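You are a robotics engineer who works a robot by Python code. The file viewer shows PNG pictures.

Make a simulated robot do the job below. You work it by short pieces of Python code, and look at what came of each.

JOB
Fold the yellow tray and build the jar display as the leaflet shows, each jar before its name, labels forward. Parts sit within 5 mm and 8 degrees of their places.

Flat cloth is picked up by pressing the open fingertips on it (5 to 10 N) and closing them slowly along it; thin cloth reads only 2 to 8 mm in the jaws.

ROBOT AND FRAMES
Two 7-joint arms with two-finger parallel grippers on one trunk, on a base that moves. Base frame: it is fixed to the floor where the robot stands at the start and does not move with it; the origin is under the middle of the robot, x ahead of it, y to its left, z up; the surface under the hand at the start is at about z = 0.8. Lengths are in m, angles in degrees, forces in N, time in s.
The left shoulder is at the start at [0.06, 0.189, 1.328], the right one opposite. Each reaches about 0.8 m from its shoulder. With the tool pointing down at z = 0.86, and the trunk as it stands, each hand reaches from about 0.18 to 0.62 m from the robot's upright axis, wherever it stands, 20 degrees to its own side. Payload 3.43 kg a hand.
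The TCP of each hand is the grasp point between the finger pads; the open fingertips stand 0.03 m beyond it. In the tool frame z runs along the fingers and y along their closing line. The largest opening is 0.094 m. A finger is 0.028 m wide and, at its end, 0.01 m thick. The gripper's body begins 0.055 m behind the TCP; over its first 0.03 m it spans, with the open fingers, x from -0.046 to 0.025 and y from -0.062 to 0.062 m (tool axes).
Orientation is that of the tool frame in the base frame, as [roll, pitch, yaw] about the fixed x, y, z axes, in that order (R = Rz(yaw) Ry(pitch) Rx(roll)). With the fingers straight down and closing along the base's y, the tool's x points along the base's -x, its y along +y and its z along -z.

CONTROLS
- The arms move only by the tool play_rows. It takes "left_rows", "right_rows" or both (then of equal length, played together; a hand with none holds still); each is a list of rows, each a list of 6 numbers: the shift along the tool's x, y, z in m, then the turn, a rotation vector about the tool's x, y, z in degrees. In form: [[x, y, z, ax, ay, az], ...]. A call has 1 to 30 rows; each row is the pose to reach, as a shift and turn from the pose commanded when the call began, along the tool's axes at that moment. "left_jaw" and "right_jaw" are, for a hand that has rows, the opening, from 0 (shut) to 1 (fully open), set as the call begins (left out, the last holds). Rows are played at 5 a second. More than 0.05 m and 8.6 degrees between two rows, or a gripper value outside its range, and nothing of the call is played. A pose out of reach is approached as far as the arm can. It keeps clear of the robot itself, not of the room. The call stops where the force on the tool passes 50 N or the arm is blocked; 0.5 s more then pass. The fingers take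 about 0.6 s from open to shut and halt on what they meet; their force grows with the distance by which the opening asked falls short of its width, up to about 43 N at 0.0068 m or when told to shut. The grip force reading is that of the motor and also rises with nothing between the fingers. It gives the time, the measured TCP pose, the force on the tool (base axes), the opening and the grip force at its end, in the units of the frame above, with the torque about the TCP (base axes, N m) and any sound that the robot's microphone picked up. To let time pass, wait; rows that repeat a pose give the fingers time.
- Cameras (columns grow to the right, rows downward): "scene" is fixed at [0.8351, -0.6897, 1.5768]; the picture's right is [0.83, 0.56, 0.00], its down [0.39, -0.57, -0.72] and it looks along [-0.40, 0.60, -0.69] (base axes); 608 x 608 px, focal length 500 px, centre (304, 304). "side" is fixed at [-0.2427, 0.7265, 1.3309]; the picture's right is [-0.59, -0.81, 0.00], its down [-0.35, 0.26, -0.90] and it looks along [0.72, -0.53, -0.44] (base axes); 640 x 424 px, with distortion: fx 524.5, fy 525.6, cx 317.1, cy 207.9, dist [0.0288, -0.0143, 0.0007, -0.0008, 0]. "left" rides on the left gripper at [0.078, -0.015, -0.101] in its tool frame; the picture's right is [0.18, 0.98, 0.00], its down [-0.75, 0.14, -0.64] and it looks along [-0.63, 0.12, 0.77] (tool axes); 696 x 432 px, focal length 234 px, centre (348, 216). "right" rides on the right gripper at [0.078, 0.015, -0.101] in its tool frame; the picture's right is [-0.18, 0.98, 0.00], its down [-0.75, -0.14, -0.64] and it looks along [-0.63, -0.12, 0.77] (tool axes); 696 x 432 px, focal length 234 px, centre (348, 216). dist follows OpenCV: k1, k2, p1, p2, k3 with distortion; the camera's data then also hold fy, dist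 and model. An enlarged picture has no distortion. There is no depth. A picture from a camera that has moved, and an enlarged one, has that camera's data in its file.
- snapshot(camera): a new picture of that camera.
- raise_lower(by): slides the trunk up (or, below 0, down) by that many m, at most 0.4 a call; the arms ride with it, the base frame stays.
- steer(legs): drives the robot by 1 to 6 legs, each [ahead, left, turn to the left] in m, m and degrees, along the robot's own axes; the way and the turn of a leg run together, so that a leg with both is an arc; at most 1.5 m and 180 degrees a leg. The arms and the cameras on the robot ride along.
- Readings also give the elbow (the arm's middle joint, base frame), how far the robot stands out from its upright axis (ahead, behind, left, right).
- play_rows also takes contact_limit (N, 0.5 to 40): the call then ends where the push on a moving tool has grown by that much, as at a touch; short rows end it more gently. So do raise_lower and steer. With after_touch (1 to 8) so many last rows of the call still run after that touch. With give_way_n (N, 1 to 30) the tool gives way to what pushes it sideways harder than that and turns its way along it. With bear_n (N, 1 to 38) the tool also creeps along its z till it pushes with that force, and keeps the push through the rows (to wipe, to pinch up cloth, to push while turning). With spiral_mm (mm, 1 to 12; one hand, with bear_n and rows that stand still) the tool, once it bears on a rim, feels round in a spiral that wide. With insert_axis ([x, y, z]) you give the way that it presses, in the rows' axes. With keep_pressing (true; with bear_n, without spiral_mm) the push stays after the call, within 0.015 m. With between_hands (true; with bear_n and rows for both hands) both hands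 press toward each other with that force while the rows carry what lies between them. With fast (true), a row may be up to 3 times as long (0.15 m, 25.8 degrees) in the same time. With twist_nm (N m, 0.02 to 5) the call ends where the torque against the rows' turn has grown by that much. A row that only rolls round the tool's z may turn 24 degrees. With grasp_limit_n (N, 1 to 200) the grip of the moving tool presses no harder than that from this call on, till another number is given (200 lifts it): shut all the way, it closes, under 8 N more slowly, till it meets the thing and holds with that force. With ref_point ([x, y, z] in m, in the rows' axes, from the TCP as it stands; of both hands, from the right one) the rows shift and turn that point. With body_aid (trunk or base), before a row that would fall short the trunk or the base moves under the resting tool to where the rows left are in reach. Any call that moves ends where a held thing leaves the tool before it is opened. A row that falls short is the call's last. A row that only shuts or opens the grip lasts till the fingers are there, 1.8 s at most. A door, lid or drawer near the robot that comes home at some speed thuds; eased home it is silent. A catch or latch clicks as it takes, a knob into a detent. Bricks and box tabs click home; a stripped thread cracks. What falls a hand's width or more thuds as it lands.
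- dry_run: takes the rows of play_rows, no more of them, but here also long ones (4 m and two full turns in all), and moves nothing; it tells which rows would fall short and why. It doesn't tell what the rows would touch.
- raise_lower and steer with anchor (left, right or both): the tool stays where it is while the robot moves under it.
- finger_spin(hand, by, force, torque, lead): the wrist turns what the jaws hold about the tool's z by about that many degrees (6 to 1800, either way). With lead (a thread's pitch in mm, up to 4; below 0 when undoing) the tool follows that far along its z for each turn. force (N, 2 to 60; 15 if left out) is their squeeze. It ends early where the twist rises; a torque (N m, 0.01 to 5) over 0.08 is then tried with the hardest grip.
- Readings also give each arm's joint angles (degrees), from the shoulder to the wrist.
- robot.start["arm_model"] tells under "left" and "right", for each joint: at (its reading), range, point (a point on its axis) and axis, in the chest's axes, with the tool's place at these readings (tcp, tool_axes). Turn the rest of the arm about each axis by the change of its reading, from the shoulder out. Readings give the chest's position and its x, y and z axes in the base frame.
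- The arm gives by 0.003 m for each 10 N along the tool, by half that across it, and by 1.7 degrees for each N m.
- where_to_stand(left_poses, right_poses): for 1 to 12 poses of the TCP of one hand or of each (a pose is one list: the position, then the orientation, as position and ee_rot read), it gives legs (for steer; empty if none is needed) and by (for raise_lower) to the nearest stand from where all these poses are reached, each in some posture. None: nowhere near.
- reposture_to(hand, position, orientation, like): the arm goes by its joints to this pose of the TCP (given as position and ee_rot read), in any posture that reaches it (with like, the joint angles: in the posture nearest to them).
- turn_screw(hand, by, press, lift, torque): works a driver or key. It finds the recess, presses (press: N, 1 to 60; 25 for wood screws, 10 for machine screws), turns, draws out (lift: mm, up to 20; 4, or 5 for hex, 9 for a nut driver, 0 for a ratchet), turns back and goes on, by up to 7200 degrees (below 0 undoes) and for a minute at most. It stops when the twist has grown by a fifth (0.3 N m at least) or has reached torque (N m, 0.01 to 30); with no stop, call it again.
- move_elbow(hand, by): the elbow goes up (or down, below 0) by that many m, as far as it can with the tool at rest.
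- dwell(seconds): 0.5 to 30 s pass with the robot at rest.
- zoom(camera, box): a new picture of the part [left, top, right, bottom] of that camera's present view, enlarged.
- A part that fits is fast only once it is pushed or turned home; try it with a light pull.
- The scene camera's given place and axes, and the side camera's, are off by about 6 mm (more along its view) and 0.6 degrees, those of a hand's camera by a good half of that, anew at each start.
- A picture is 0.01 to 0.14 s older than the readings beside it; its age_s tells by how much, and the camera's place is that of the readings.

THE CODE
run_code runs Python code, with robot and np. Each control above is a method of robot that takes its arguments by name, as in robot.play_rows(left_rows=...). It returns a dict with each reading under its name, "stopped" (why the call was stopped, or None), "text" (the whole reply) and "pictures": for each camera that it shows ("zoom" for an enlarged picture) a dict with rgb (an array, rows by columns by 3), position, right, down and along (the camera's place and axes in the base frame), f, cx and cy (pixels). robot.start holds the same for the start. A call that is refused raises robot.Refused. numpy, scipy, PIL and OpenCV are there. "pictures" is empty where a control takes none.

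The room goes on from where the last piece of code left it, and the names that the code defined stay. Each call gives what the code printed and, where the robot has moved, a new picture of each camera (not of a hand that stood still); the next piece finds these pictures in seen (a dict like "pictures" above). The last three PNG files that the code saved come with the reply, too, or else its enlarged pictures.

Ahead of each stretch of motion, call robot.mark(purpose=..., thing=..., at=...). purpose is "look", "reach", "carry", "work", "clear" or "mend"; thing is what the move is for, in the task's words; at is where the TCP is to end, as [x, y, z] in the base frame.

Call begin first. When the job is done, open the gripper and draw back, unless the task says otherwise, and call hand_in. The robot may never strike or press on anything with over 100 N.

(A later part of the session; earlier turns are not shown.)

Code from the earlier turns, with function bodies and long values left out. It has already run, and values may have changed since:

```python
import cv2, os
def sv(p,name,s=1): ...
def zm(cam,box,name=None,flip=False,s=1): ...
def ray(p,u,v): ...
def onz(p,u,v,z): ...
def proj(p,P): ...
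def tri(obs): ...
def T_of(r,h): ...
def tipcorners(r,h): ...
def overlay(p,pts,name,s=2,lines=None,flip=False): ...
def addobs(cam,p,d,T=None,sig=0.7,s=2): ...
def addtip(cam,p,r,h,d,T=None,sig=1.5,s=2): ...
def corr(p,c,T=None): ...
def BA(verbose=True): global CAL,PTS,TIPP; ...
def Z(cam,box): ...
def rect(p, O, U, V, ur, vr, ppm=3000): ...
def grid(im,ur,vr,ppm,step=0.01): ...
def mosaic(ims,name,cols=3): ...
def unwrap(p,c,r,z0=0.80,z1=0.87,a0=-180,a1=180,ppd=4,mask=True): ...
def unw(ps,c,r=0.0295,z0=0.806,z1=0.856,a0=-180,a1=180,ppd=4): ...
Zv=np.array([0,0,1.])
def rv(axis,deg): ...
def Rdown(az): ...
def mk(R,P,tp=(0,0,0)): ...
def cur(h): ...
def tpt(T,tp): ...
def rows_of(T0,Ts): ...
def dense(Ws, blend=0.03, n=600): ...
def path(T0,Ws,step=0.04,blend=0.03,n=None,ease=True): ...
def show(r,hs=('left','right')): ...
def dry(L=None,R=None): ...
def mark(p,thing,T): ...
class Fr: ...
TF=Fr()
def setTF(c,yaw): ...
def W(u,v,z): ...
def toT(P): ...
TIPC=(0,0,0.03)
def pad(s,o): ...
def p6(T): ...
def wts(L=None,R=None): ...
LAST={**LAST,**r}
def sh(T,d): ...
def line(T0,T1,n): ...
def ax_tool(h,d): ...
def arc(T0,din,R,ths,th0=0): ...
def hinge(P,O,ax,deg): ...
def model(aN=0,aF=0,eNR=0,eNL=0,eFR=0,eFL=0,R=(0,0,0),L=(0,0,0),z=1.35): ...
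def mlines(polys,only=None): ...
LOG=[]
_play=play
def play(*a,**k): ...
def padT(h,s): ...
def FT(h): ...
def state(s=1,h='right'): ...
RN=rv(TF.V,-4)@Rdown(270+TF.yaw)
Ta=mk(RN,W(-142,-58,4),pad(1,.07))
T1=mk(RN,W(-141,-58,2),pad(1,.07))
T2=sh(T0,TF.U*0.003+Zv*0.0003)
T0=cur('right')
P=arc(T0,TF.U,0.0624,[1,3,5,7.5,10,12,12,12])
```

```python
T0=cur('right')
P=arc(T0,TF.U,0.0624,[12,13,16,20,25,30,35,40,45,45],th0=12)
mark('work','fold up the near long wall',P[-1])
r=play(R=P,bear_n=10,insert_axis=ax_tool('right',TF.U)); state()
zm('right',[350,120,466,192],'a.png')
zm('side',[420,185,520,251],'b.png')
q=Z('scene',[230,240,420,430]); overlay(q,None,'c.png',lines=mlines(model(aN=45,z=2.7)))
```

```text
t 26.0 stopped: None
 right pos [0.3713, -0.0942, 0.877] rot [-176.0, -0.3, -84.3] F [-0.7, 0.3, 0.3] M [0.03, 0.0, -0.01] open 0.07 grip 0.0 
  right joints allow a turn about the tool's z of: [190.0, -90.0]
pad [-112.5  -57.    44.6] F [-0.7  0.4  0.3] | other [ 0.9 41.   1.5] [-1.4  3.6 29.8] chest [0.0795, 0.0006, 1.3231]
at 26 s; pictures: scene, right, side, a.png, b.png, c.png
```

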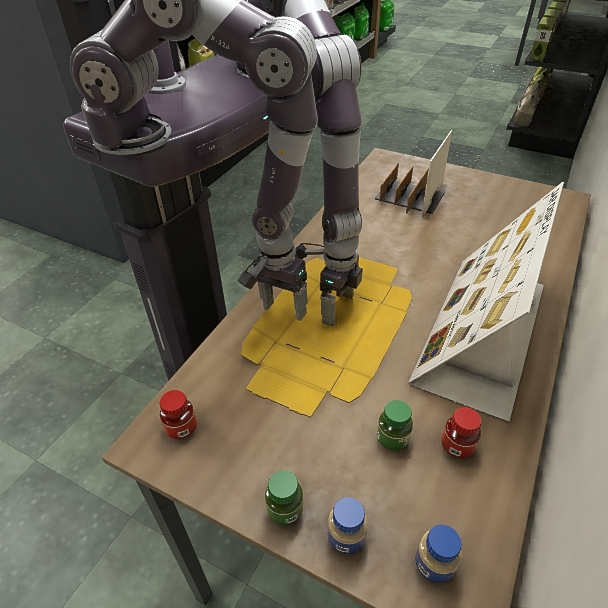

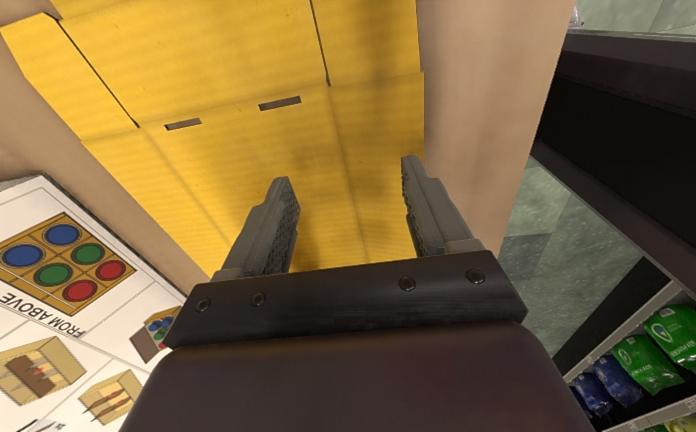

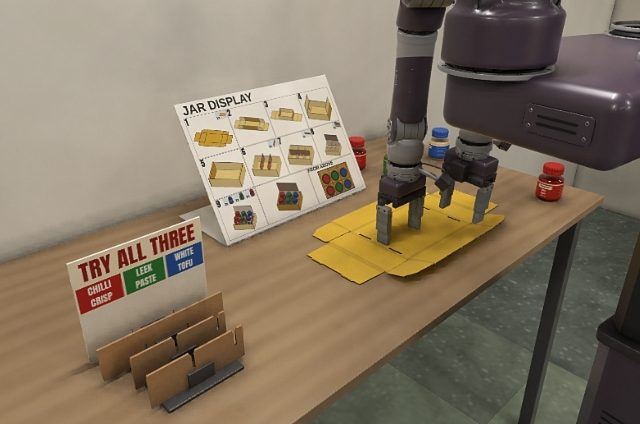

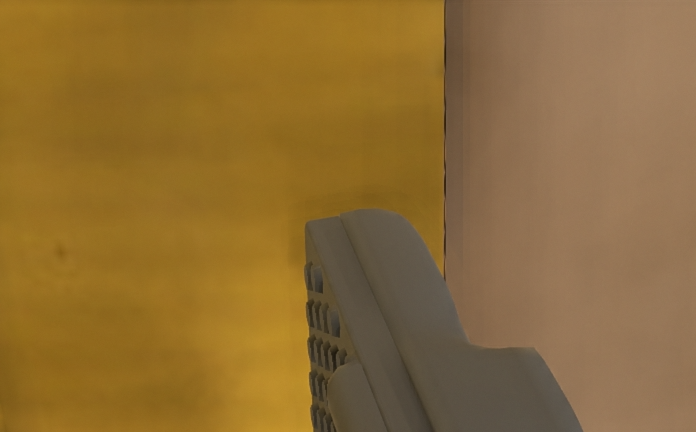

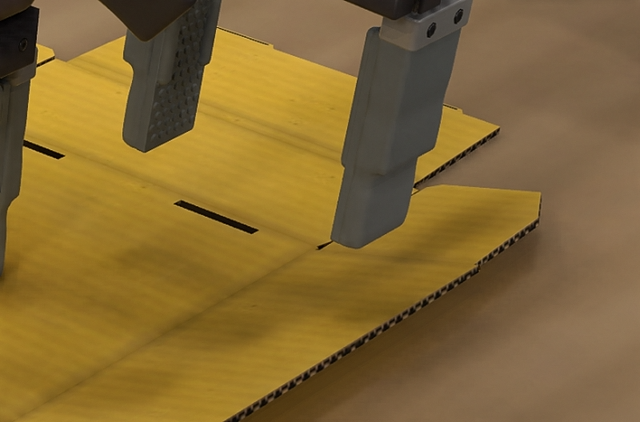

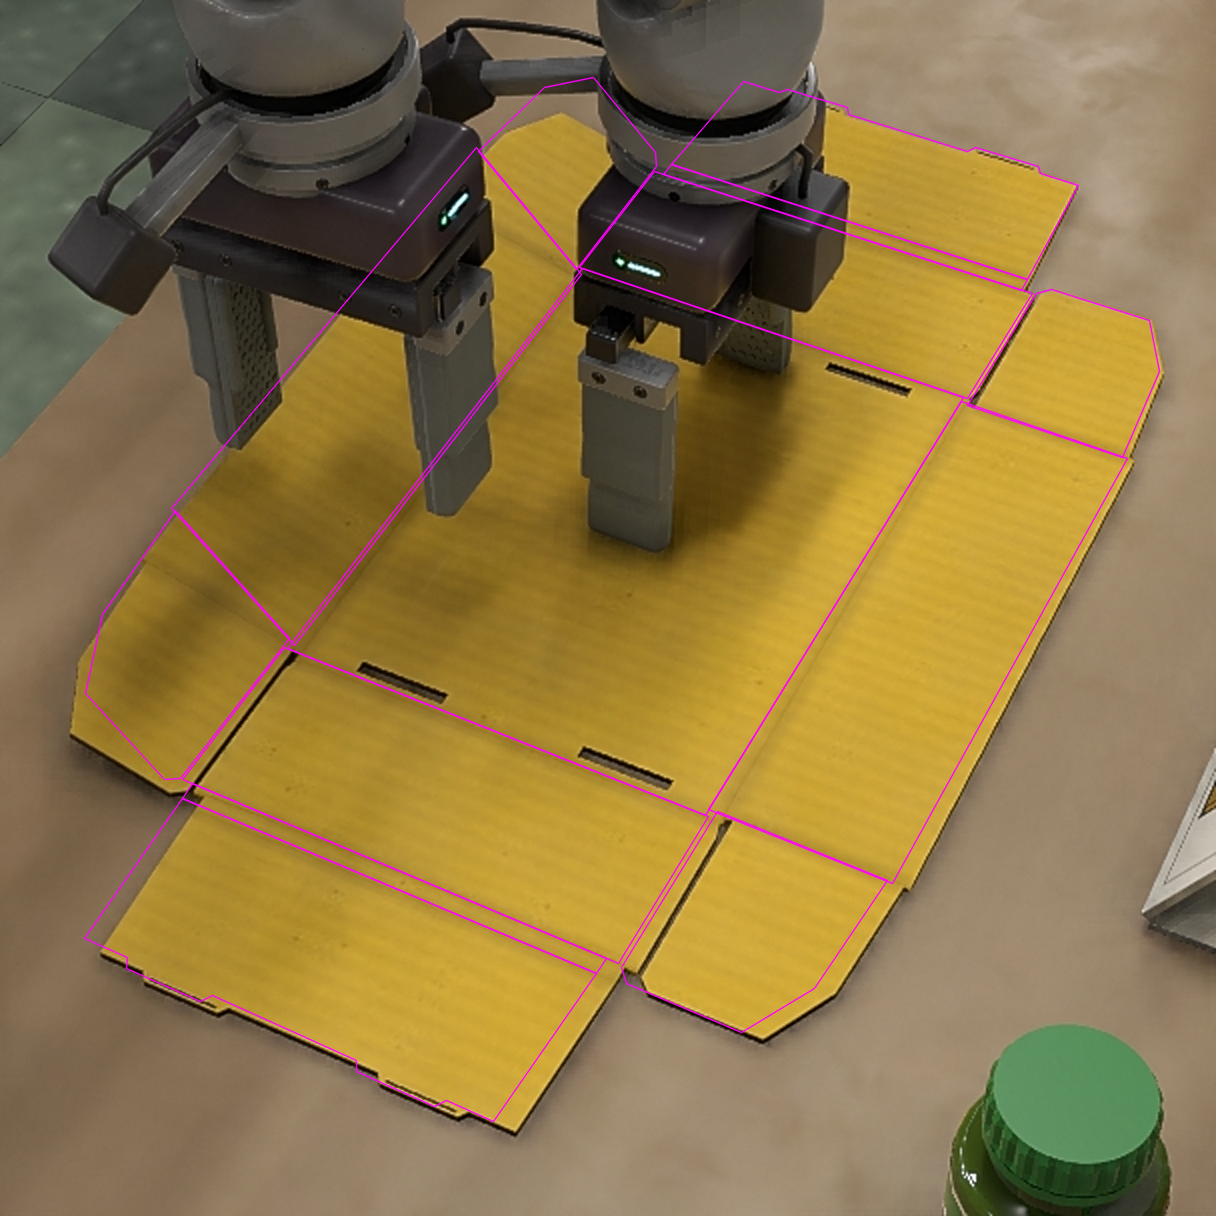

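```python
def yellow(im):
    im=im.astype(float); return (im[...,2]<0.5*im[...,1])&(im[...,0]>55)&(im[...,1]>0.62*im[...,0])
def slots(p,ppm=5000,win=(0.028,0.012),verbose=False):
    out={}
    for k,(u,v) in dict(sRN=(-40.3,-101.6),sRF=(40.3,-101.6),sLN=(-40.3,101.6),sLF=(40.3,101.6)).items():
        ur=(-win[0],win[0]);vr=(-win[1],win[1])
        im=rect(p,W(u,v,2.7),TF.U,TF.V,ur,vr,ppm)
        m=(~yellow(im)).astype(np.uint8)
        n,lab,stt,cen=cv2.connectedComponentsWithStats(m)
        for i in range(1,n):
            w,h=stt[i,2]/ppm*1000,stt[i,3]/ppm*1000
            if verbose: print(k,w,h)
            if 28<w<36 and 3<h<8:
                out[k]=(np.array([u,v]),np.array([u+(cen[i,0]/ppm+ur[0])*1000,v+(vr[1]-cen[i,1]/ppm)*1000]))
    return out
def refit(ps,apply=True):
    A=[];B=[]
    for p in ps:
        s=slots(p)
        print({k:(b-a).round(1).tolist() for k,(a,b) in s.items()})
        for a,b in s.values(): A.append(a);B.append(b)
    A=np.array(A);B=np.array(B)
    a=A-A.mean(0);b=B-B.mean(0)
    th=np.arctan2((a[:,0]*b[:,1]-a[:,1]*b[:,0]).sum(),(a*b).sum())
    Rm=np.array([[np.cos(th),-np.sin(th)],[np.sin(th),np.cos(th)]]); t=B.mean(0)-Rm@A.mean(0)
    print('shift',t,'turn',np.degrees(th))
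    if apply: setTF(W(t[0],t[1],0),TF.yaw+np.degrees(th))
qs=Z('scene',[230,240,420,430]); qd=Z('side',[300,170,515,300])
refit([qs,qd]); print(TF.c,TF.yaw)
overlay(qs,None,'a.png',lines=mlines(model(aN=16,z=2.7))); overlay(qd,None,'b.png',lines=mlines(model(aN=16,z=2.7)))
```

```text
{'sRN': [4.9, -1.8], 'sRF': [5.5, -1.0], 'sLF': [1.4, -0.7]}
{'sRN': [5.1, -3.1], 'sLN': [2.3, -1.5], 'sLF': [1.7, 0.1]}
shift [ 3.4667 -1.319 ] turn 0.972657980594882
[ 0.4483 -0.0303  0.8   ] 6.863586012190406
at 26 s; pictures: a.png, b.png
```

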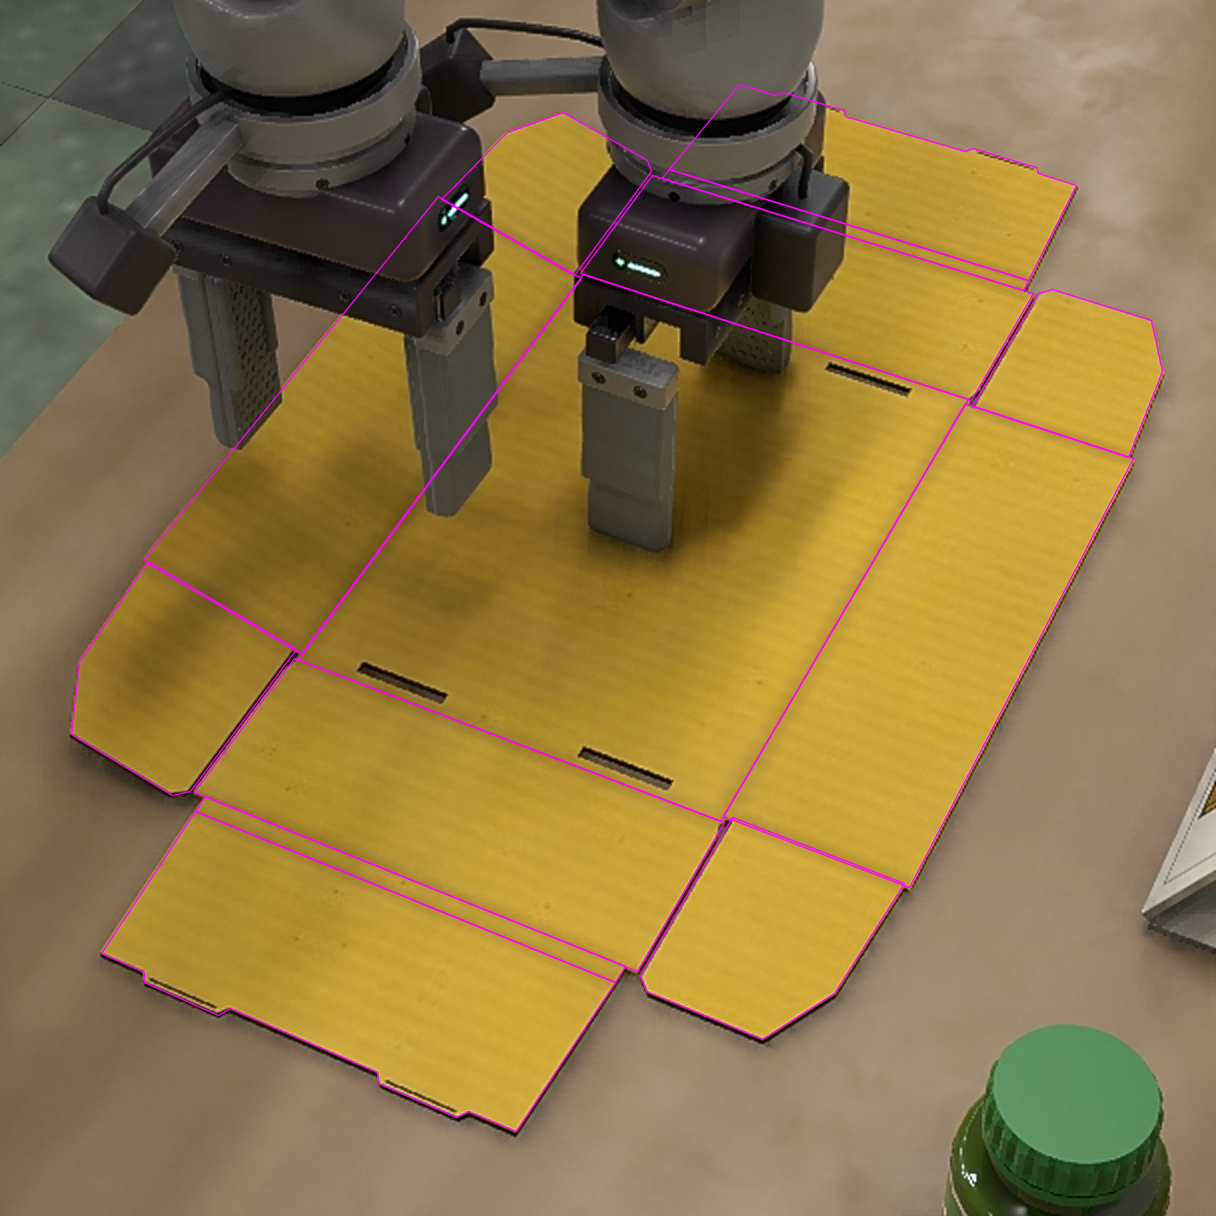

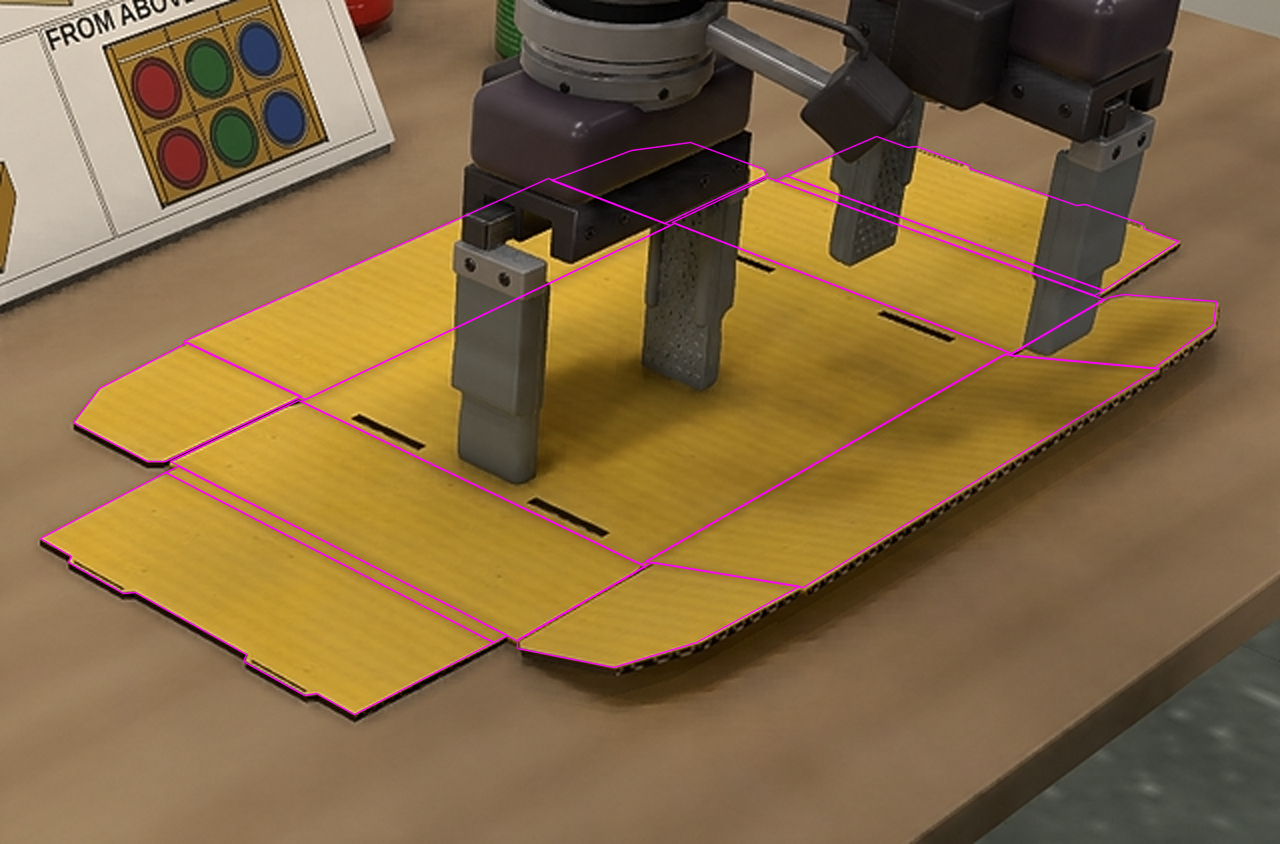

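```python
def wallpose(s,th,v,alpha,d,o=0.07,intf=0,r=None):
    # s=-1 near wall, +1 far wall (right hand, camera to the right)
    R=rv(TF.V,s*alpha)@Rdown(270+TF.yaw); t=np.radians(th); rr=62.4 if r is None else r
    u=76.3+rr*np.cos(t)+1.35*np.sin(t)-intf; z=1.35+rr*np.sin(t)-1.35*np.cos(t)
    return mk(R,W(s*u,v,z),(0,-s*o/2,0.03-d/1000))
A1=mk(rv(TF.V,-12)@Rdown(270+TF.yaw),W(-143,-60,30),pad(1,.07))
A2=wallpose(-1,16,-60,15,12,intf=-7)
A3=wallpose(-1,16,-60,15,12,intf=-1)
PA=path(cur('right'),[A1,A2,A3],step=0.02,blend=0.01)
PW=[wallpose(-1,th,v,al,d,intf=i) for th,v,al,d,i in[(18,-60,15,12,1),(24,-60,15,12,1.5),(32,-60,14,12,1.5),(41,-60,13,12.5,1.5),(51,-60,12,13,1.5),(62,-61,10,14,1),(74,-63,8,14.5,1),(86,-66,6,15,0.5)]]
PW+=[wallpose(-1,th,v,4,0,r=47) for th,v in[(97,-69),(107,-72),(114,-74),(118,-75),(118,-75)]]
PB=[wallpose(-1,th,-75,4,0,r=47) for th in(113,103,92,82,76)]
dry(None,PA+PW+PB); print(len(PA+PW+PB))
```

```text
every row is in reach
24
at 26 s; pictures: scene, side
```

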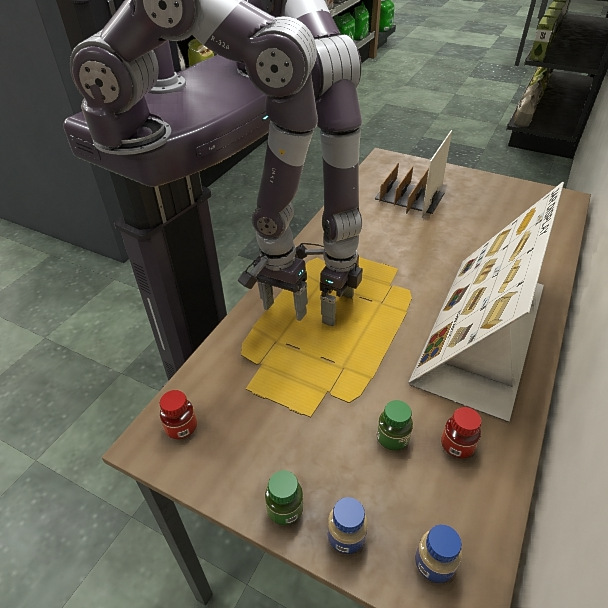

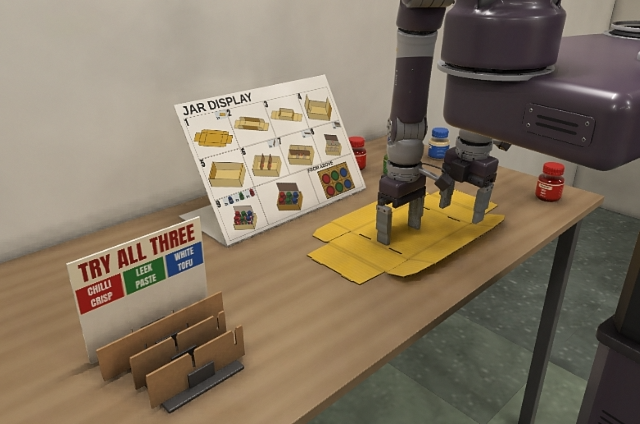

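```python
mark('mend','near long wall of the tray',PA[-1])
play(R=PA,quiet=True); state()
mark('work','fold up the near long wall',PW[-1])
play(R=PW); state()
qs=Z('scene',[230,240,420,430]); overlay(qs,None,'a.png',lines=mlines(model(aN=118,z=2.7)))
```

```text
pad [-136.   -60.9    6.9] F [ 0.2  0.8 -0.8] | other [-1.8 42.4  1.5] [-2.7  2.7 30.9] chest [0.0794, 0.0006, 1.3232]
t 30.3 stopped: None
 right pos [0.4309, -0.1078, 0.8766] rot [-176.5, -0.2, -83.2] F [-4.0, 1.5, 0.5] M [0.02, 0.12, -0.08] open 0.0704 grip 2.4 
  right joints allow a turn about the tool's z of: [150.0, -80.0]
pad [-59.8 -74.9  44.5] F [-3.8  2.   0.5] | other [-1.6 42.2  1.5] [-1.8  3.1 29.9] chest [0.0791, 0.0007, 1.3231]
at 30 s; pictures: scene, right, side, a.png
```

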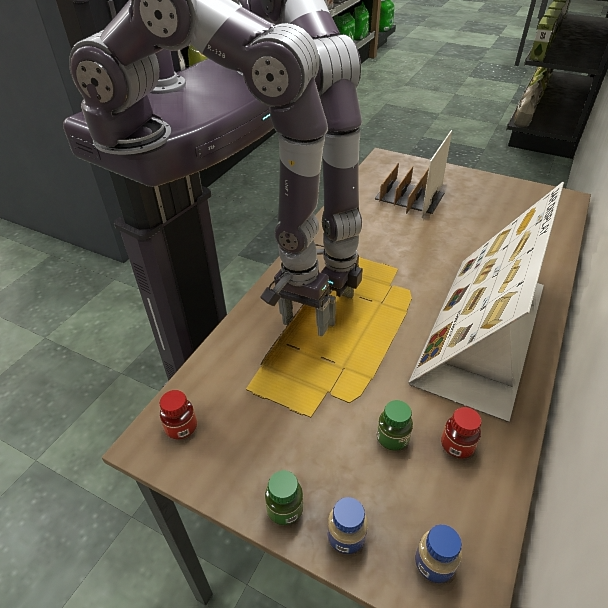

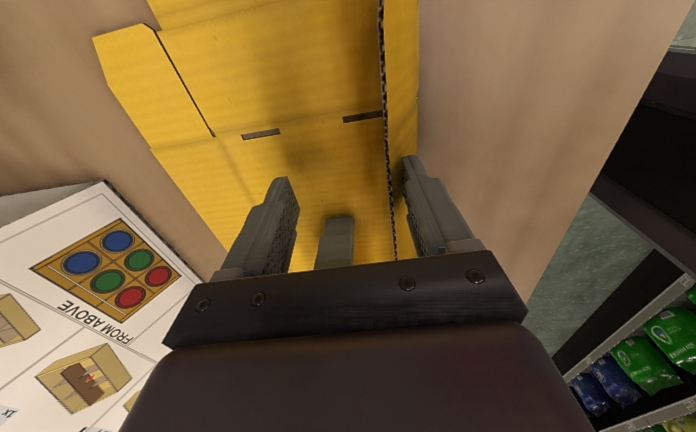

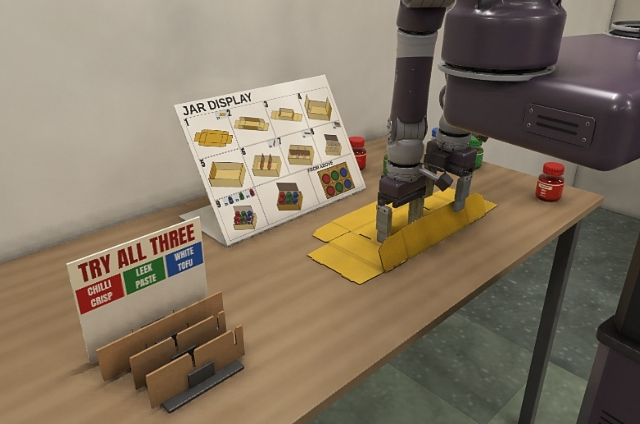

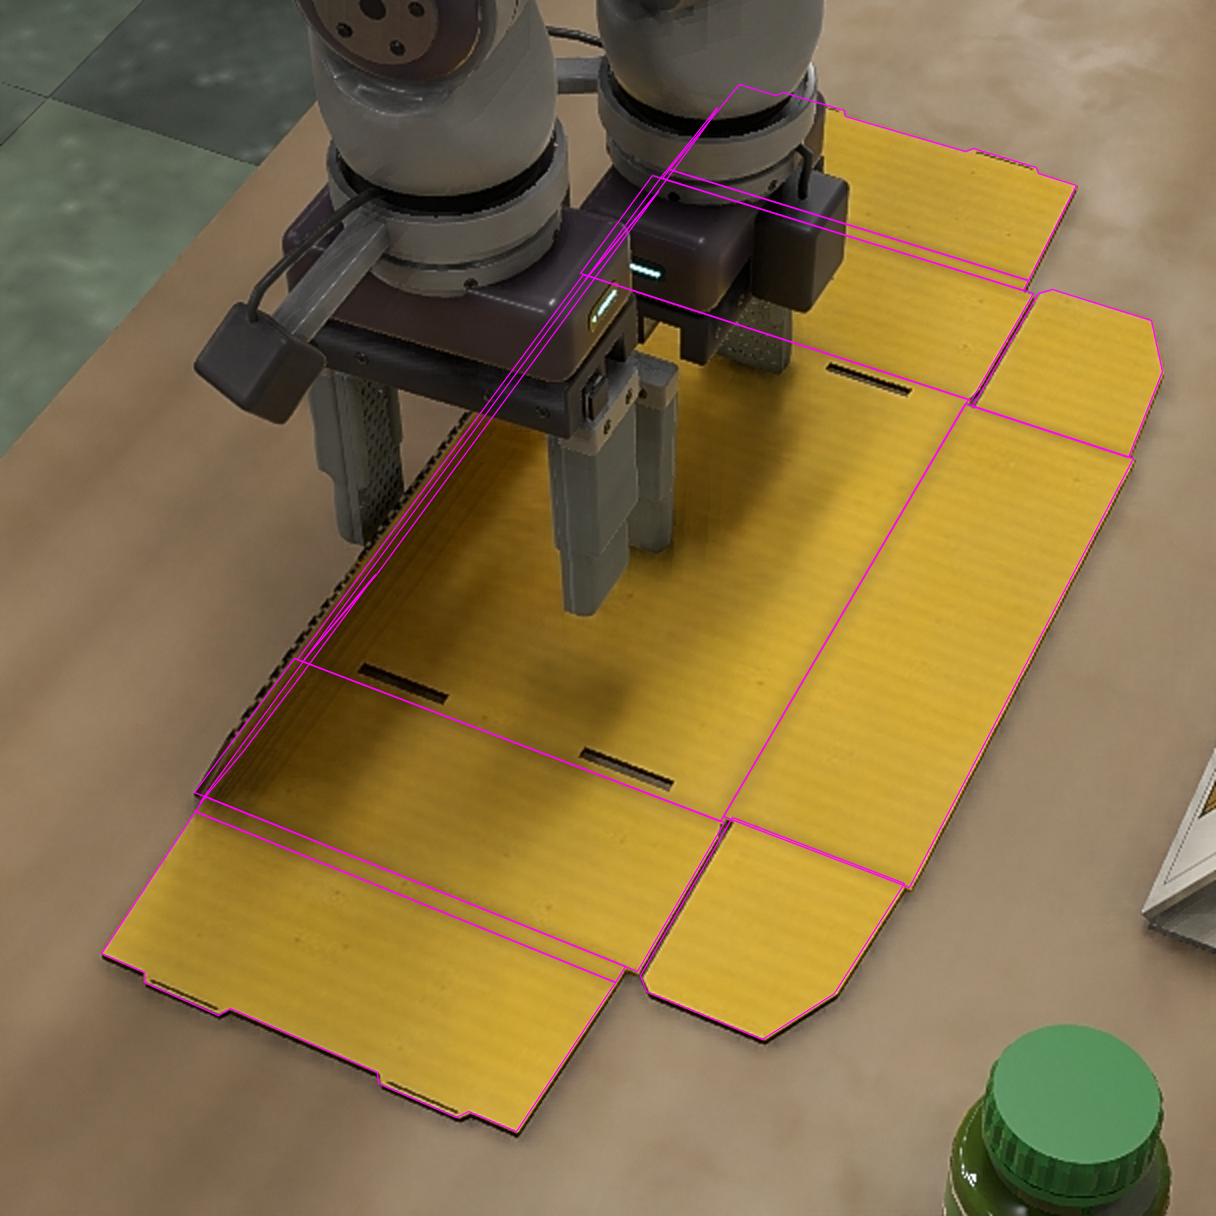

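```python
PB=[wallpose(-1,th,-75,4,0,r=rr) for th,rr in((112,47),(102,49),(92,52),(84,55),(81,56))]
mark('clear','near long wall of the tray',PB[-1])
play(R=PB,quiet=True); state()
qs=Z('scene',[230,240,420,430]); overlay(qs,None,'a.png',lines=mlines(model(aN=90,z=2.7),['N','eNR','eNL']))
qd=Z('side',[300,170,515,300]); overlay(qd,None,'b.png',lines=mlines(model(aN=90,z=0),['N','eNR','eNL']))
```

```text
pad [-82.6 -76.8  55.1] F [-1.8 -1.6  0.6] | other [-1.6 42.1  1.5] [-2.   3.3 30.3] chest [0.0795, 0.0004, 1.3231]
at 32 s; pictures: scene, right, side, a.png, b.png
```

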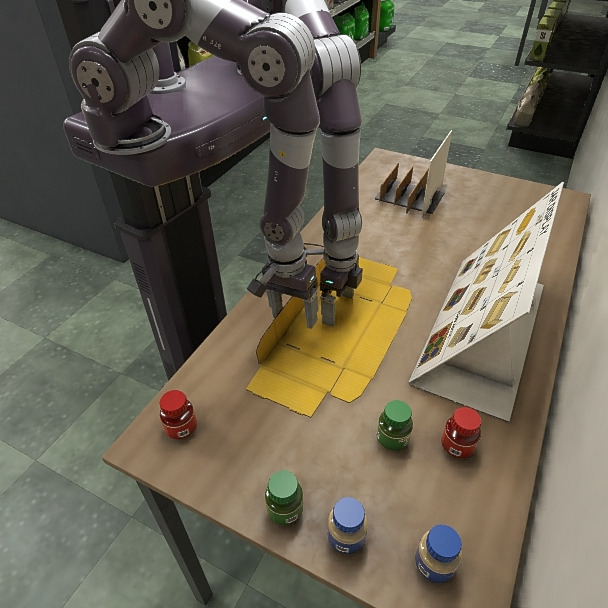

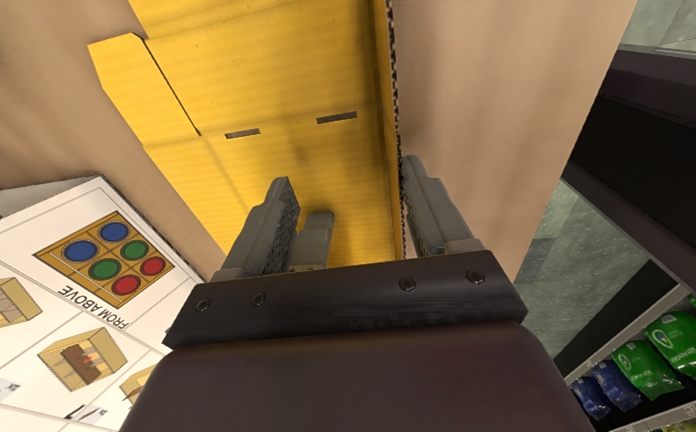

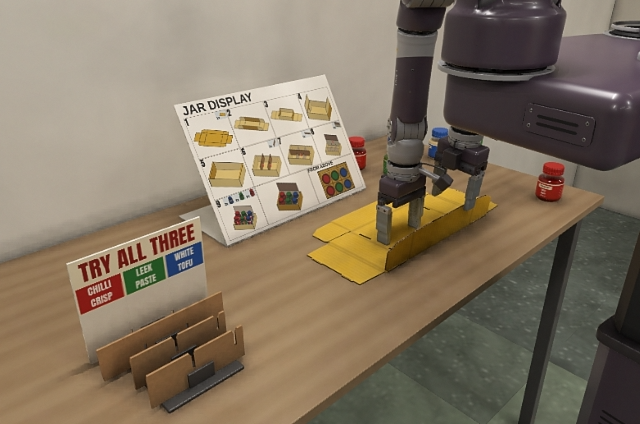

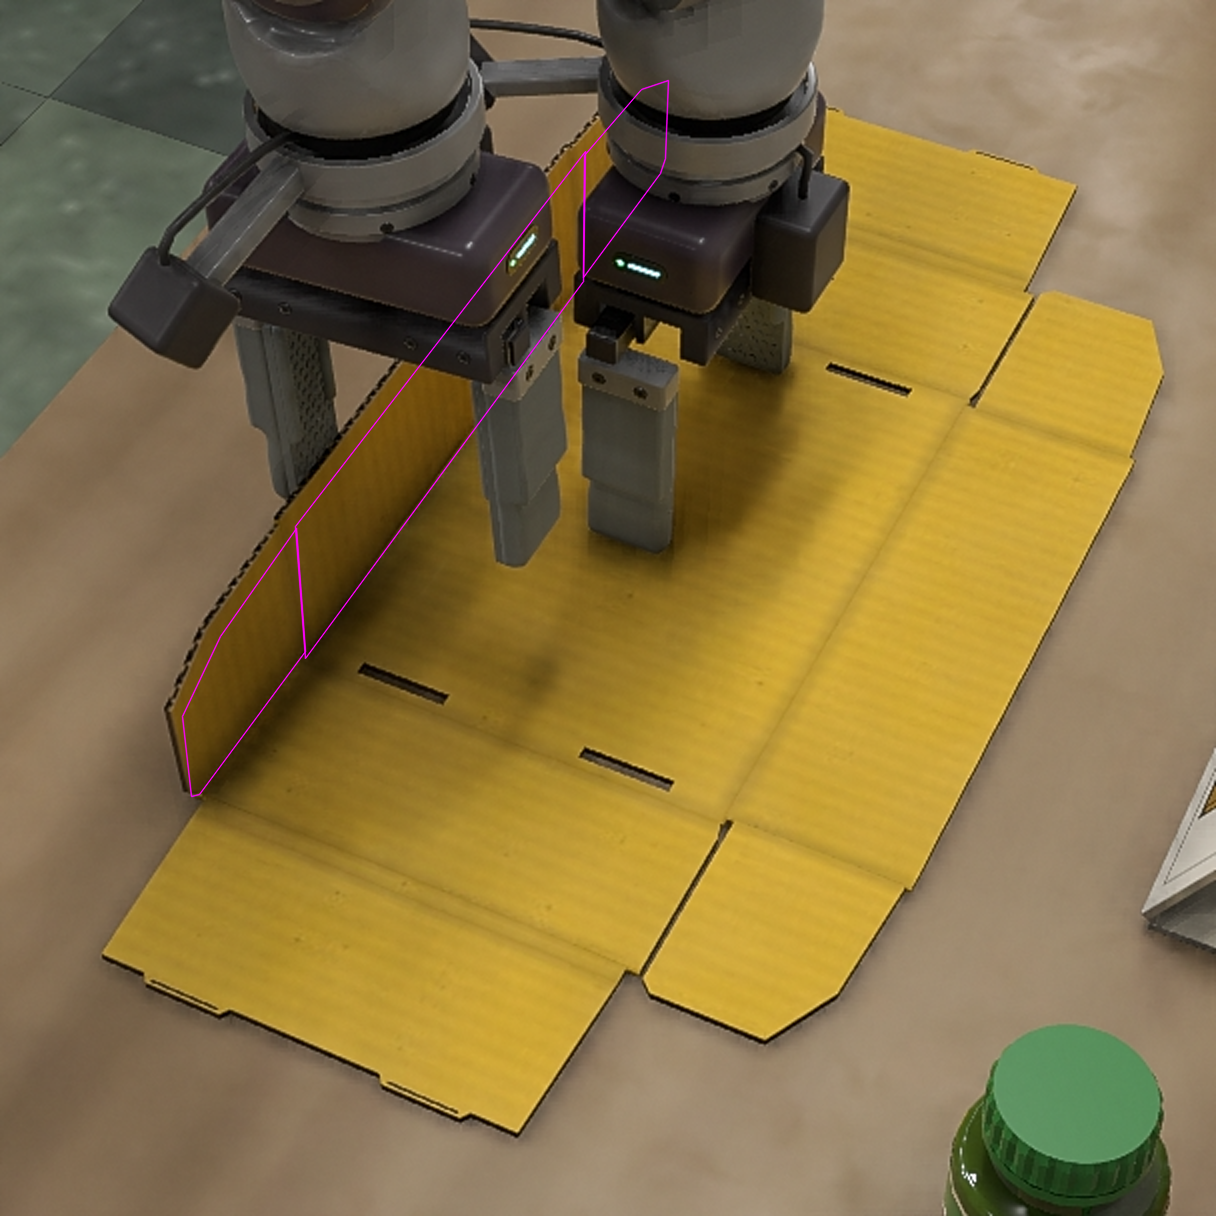

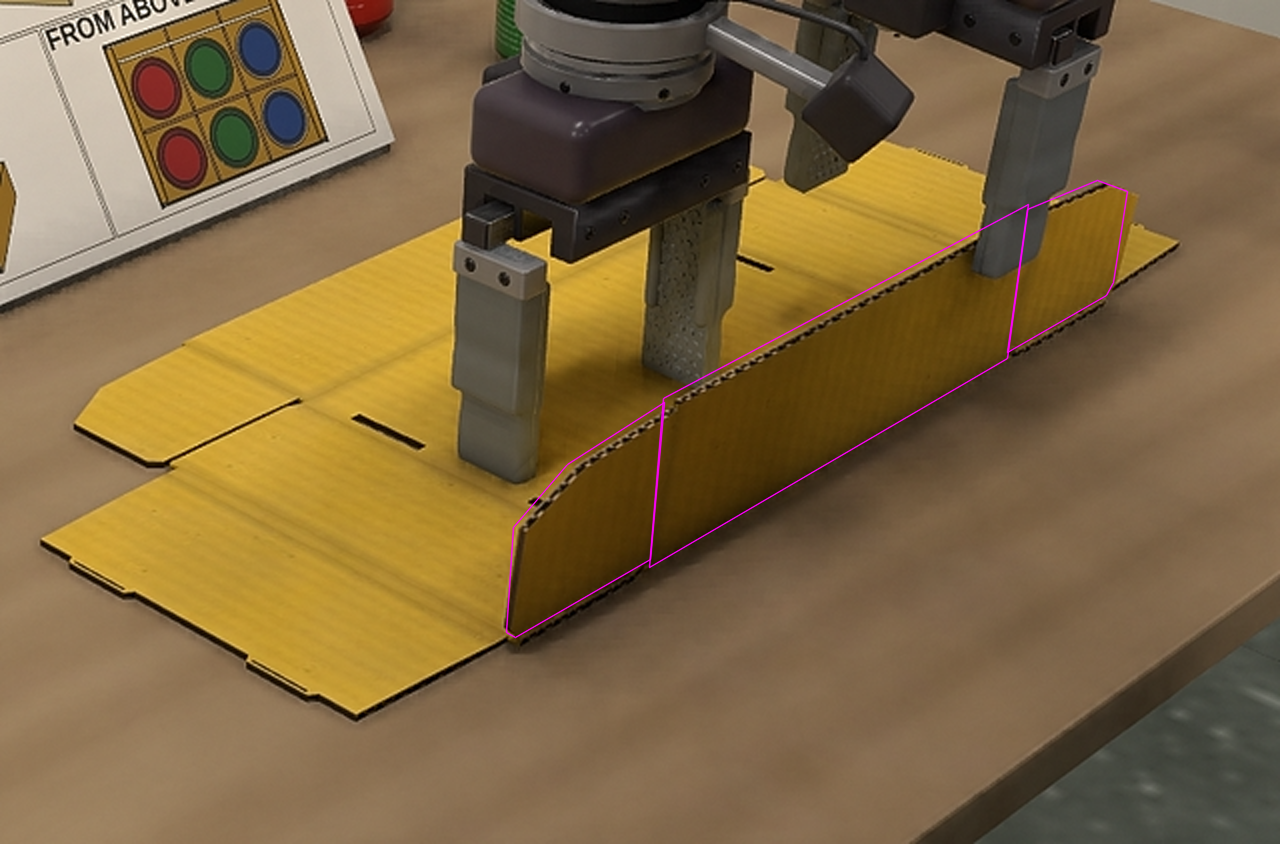

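```python
r=robot.dwell(seconds=1.0); LAST={**LAST,**r}; show(LAST,['right'])
for l in LOG[-4:]: print(l['t'],l['right_wrist_force'],l['right_ft_torque'],l['right_finger_force'],l['right_opening'])
q1=Z('scene',[240,300,320,380]); overlay(q1,None,'a.png')
q2=Z('side',[370,225,450,290]); overlay(q2,None,'b.png')
q3=Z('side',[440,180,520,240]); overlay(q3,None,'c.png')
```

```text
t 32.8 stopped: None
 right pos [0.4075, -0.1122, 0.8879] rot [-175.1, -0.4, -83.3] F [-0.8, -1.1, -0.4] M [-0.01, 0.03, 0.04] open 0.0701 grip 1.1 
  
26.0 [-0.7, 0.3, 0.3] [0.03, 0.0, -0.01] 0.0 0.07
27.7 [0.1, 0.8, -0.8] [0.01, -0.01, 0.0] 0.0 0.07
30.3 [-4.0, 1.5, 0.5] [0.02, 0.12, -0.08] 2.4 0.0704
31.8 [-1.6, -1.8, 0.6] [-0.06, 0.03, 0.05] 0.7 0.0701
at 33 s; pictures: scene, side, a.png, b.png, c.png
```

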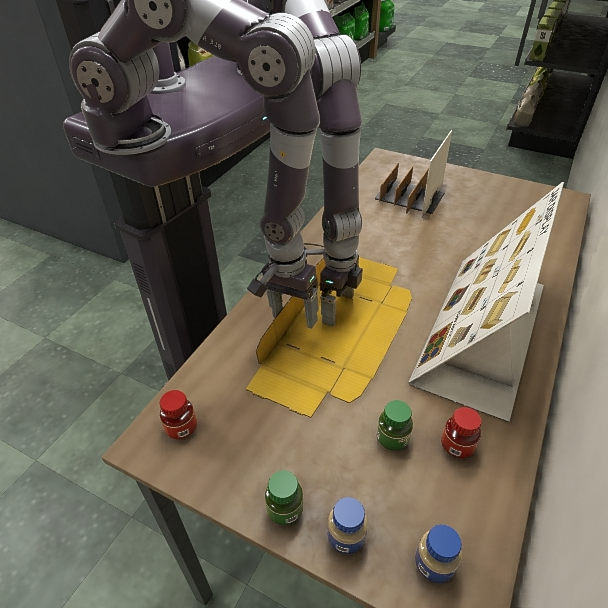

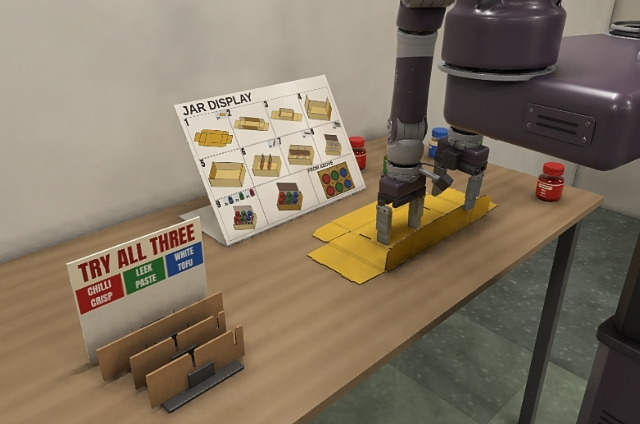

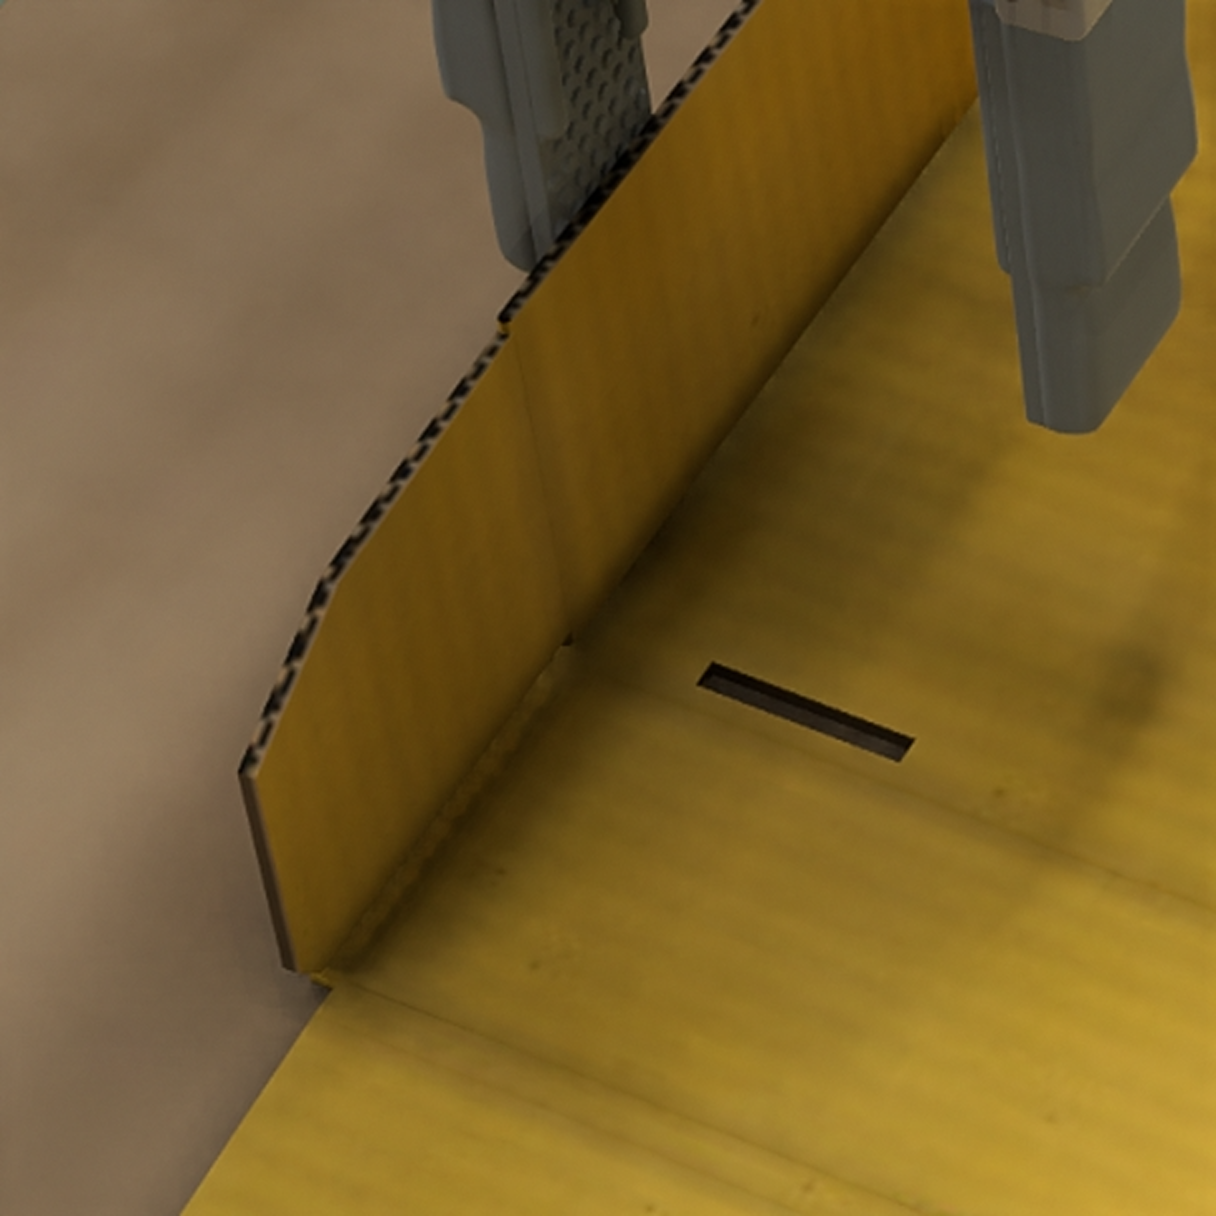

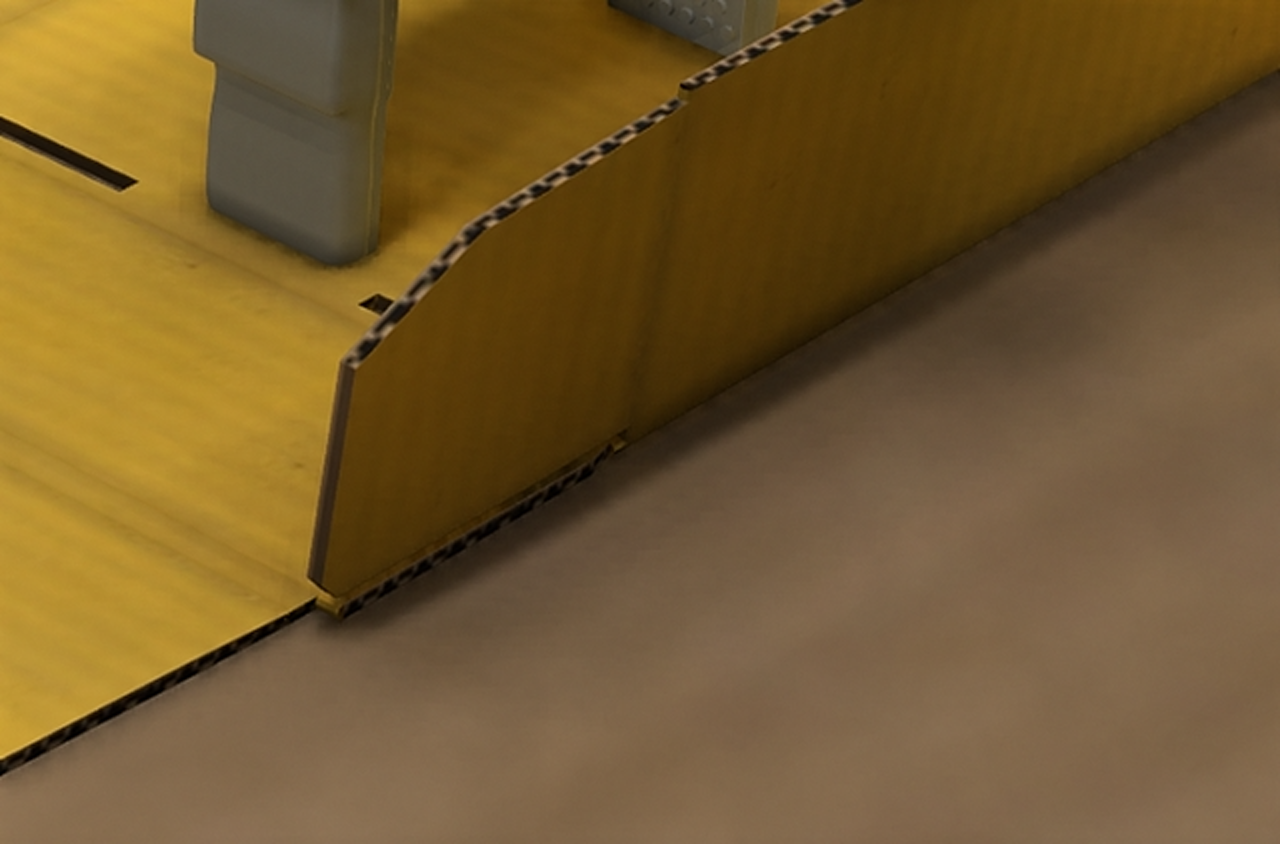

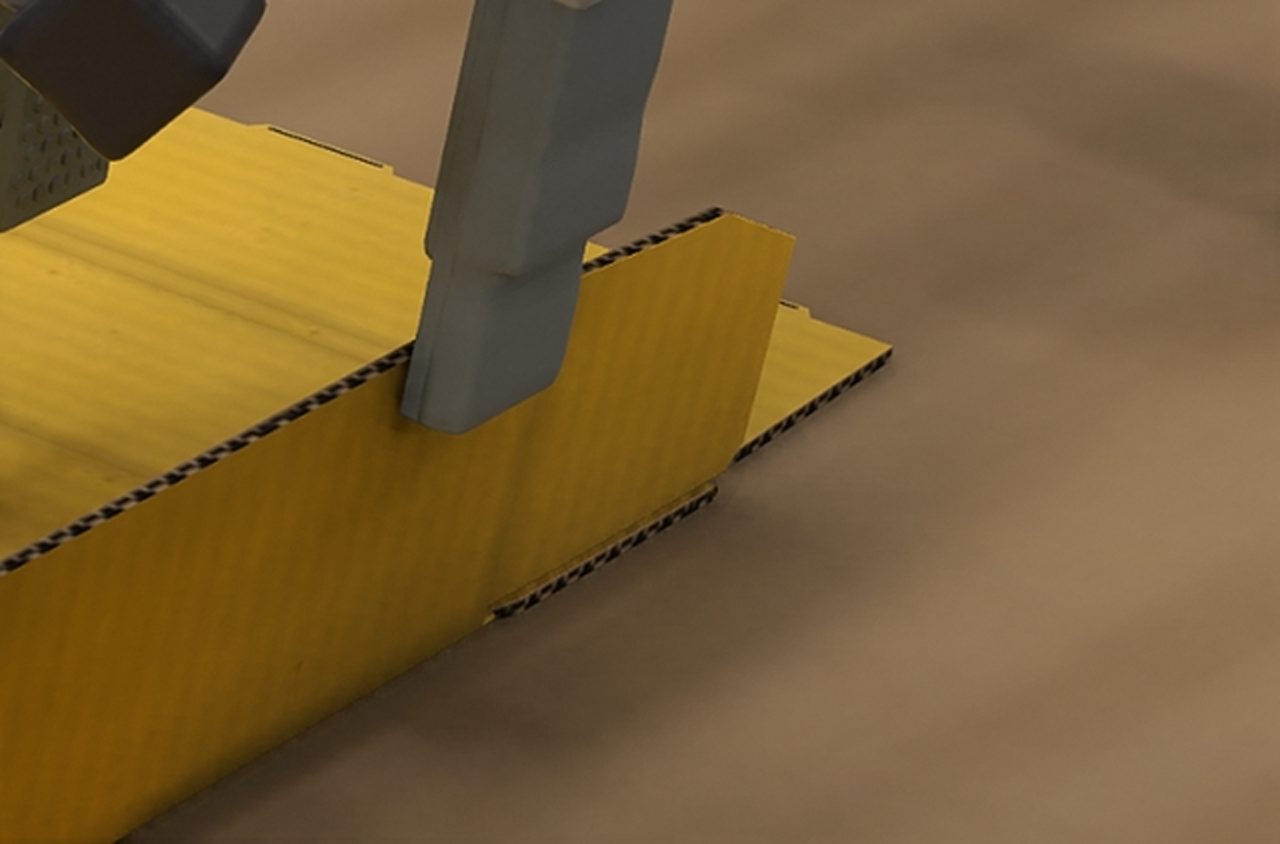

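```python
PW=[wallpose(-1,th,v,4,0,r=rr) for th,v,rr in[(88,-77,54),(102,-79,52),(117,-81,51),(130,-83,50),(139,-84,50),(144,-84,50),(144,-84,50)]]
dry(None,PW)
mark('work','fold up the near long wall',PW[-1])
play(R=PW); state()
qd=Z('side',[300,170,515,300]); overlay(qd,None,'a.png',lines=mlines(model(aN=140,z=0),['N','eNR','eNL']))
PB=[wallpose(-1,th,-84,4,0,r=rr) for th,rr in((138,50),(125,50),(110,51),(96,53),(86,55),(82,56))]
mark('clear','near long wall of the tray',PB[-1])
play(R=PB); state()
qd=Z('side',[300,170,515,300]); overlay(qd,None,'b.png',lines=mlines(model(aN=90,z=0),['N','eNR','eNL']))
zm('right',[350,120,466,192],'c.png')
```

```text
every row is in reach
t 34.4 stopped: None
 right pos [0.4533, -0.1129, 0.8663] rot [-177.1, 0.3, -83.0] F [-4.6, 1.9, 9.5] M [-0.03, 0.46, -0.1] open 0.0703 grip 2.1 
  right joints allow a turn about the tool's z of: [140.0, -160.0]
pad [-38.4 -82.5  34.6] F [-4.3  2.4  9.5] | other [-1.5 42.1  1.5] [-1.4  3.3 28.7] chest [0.0779, -0.0007, 1.3237]
t 35.9 stopped: None
 right pos [0.4074, -0.1192, 0.8861] rot [-175.1, 0.1, -82.9] F [-1.0, -0.3, 0.3] M [-0.03, 0.03, -0.05] open 0.0702 grip 0.4 
  right joints allow a turn about the tool's z of: [170.0, -80.0]
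pad [-83.6 -83.4  53.2] F [-1.  -0.2  0.3] | other [-1.5 42.1  1.5] [-2.8  3.4 30.1] chest [0.0792, 0.0003, 1.3228]
at 36 s; pictures: scene, right, side, a.png, b.png, c.png
```

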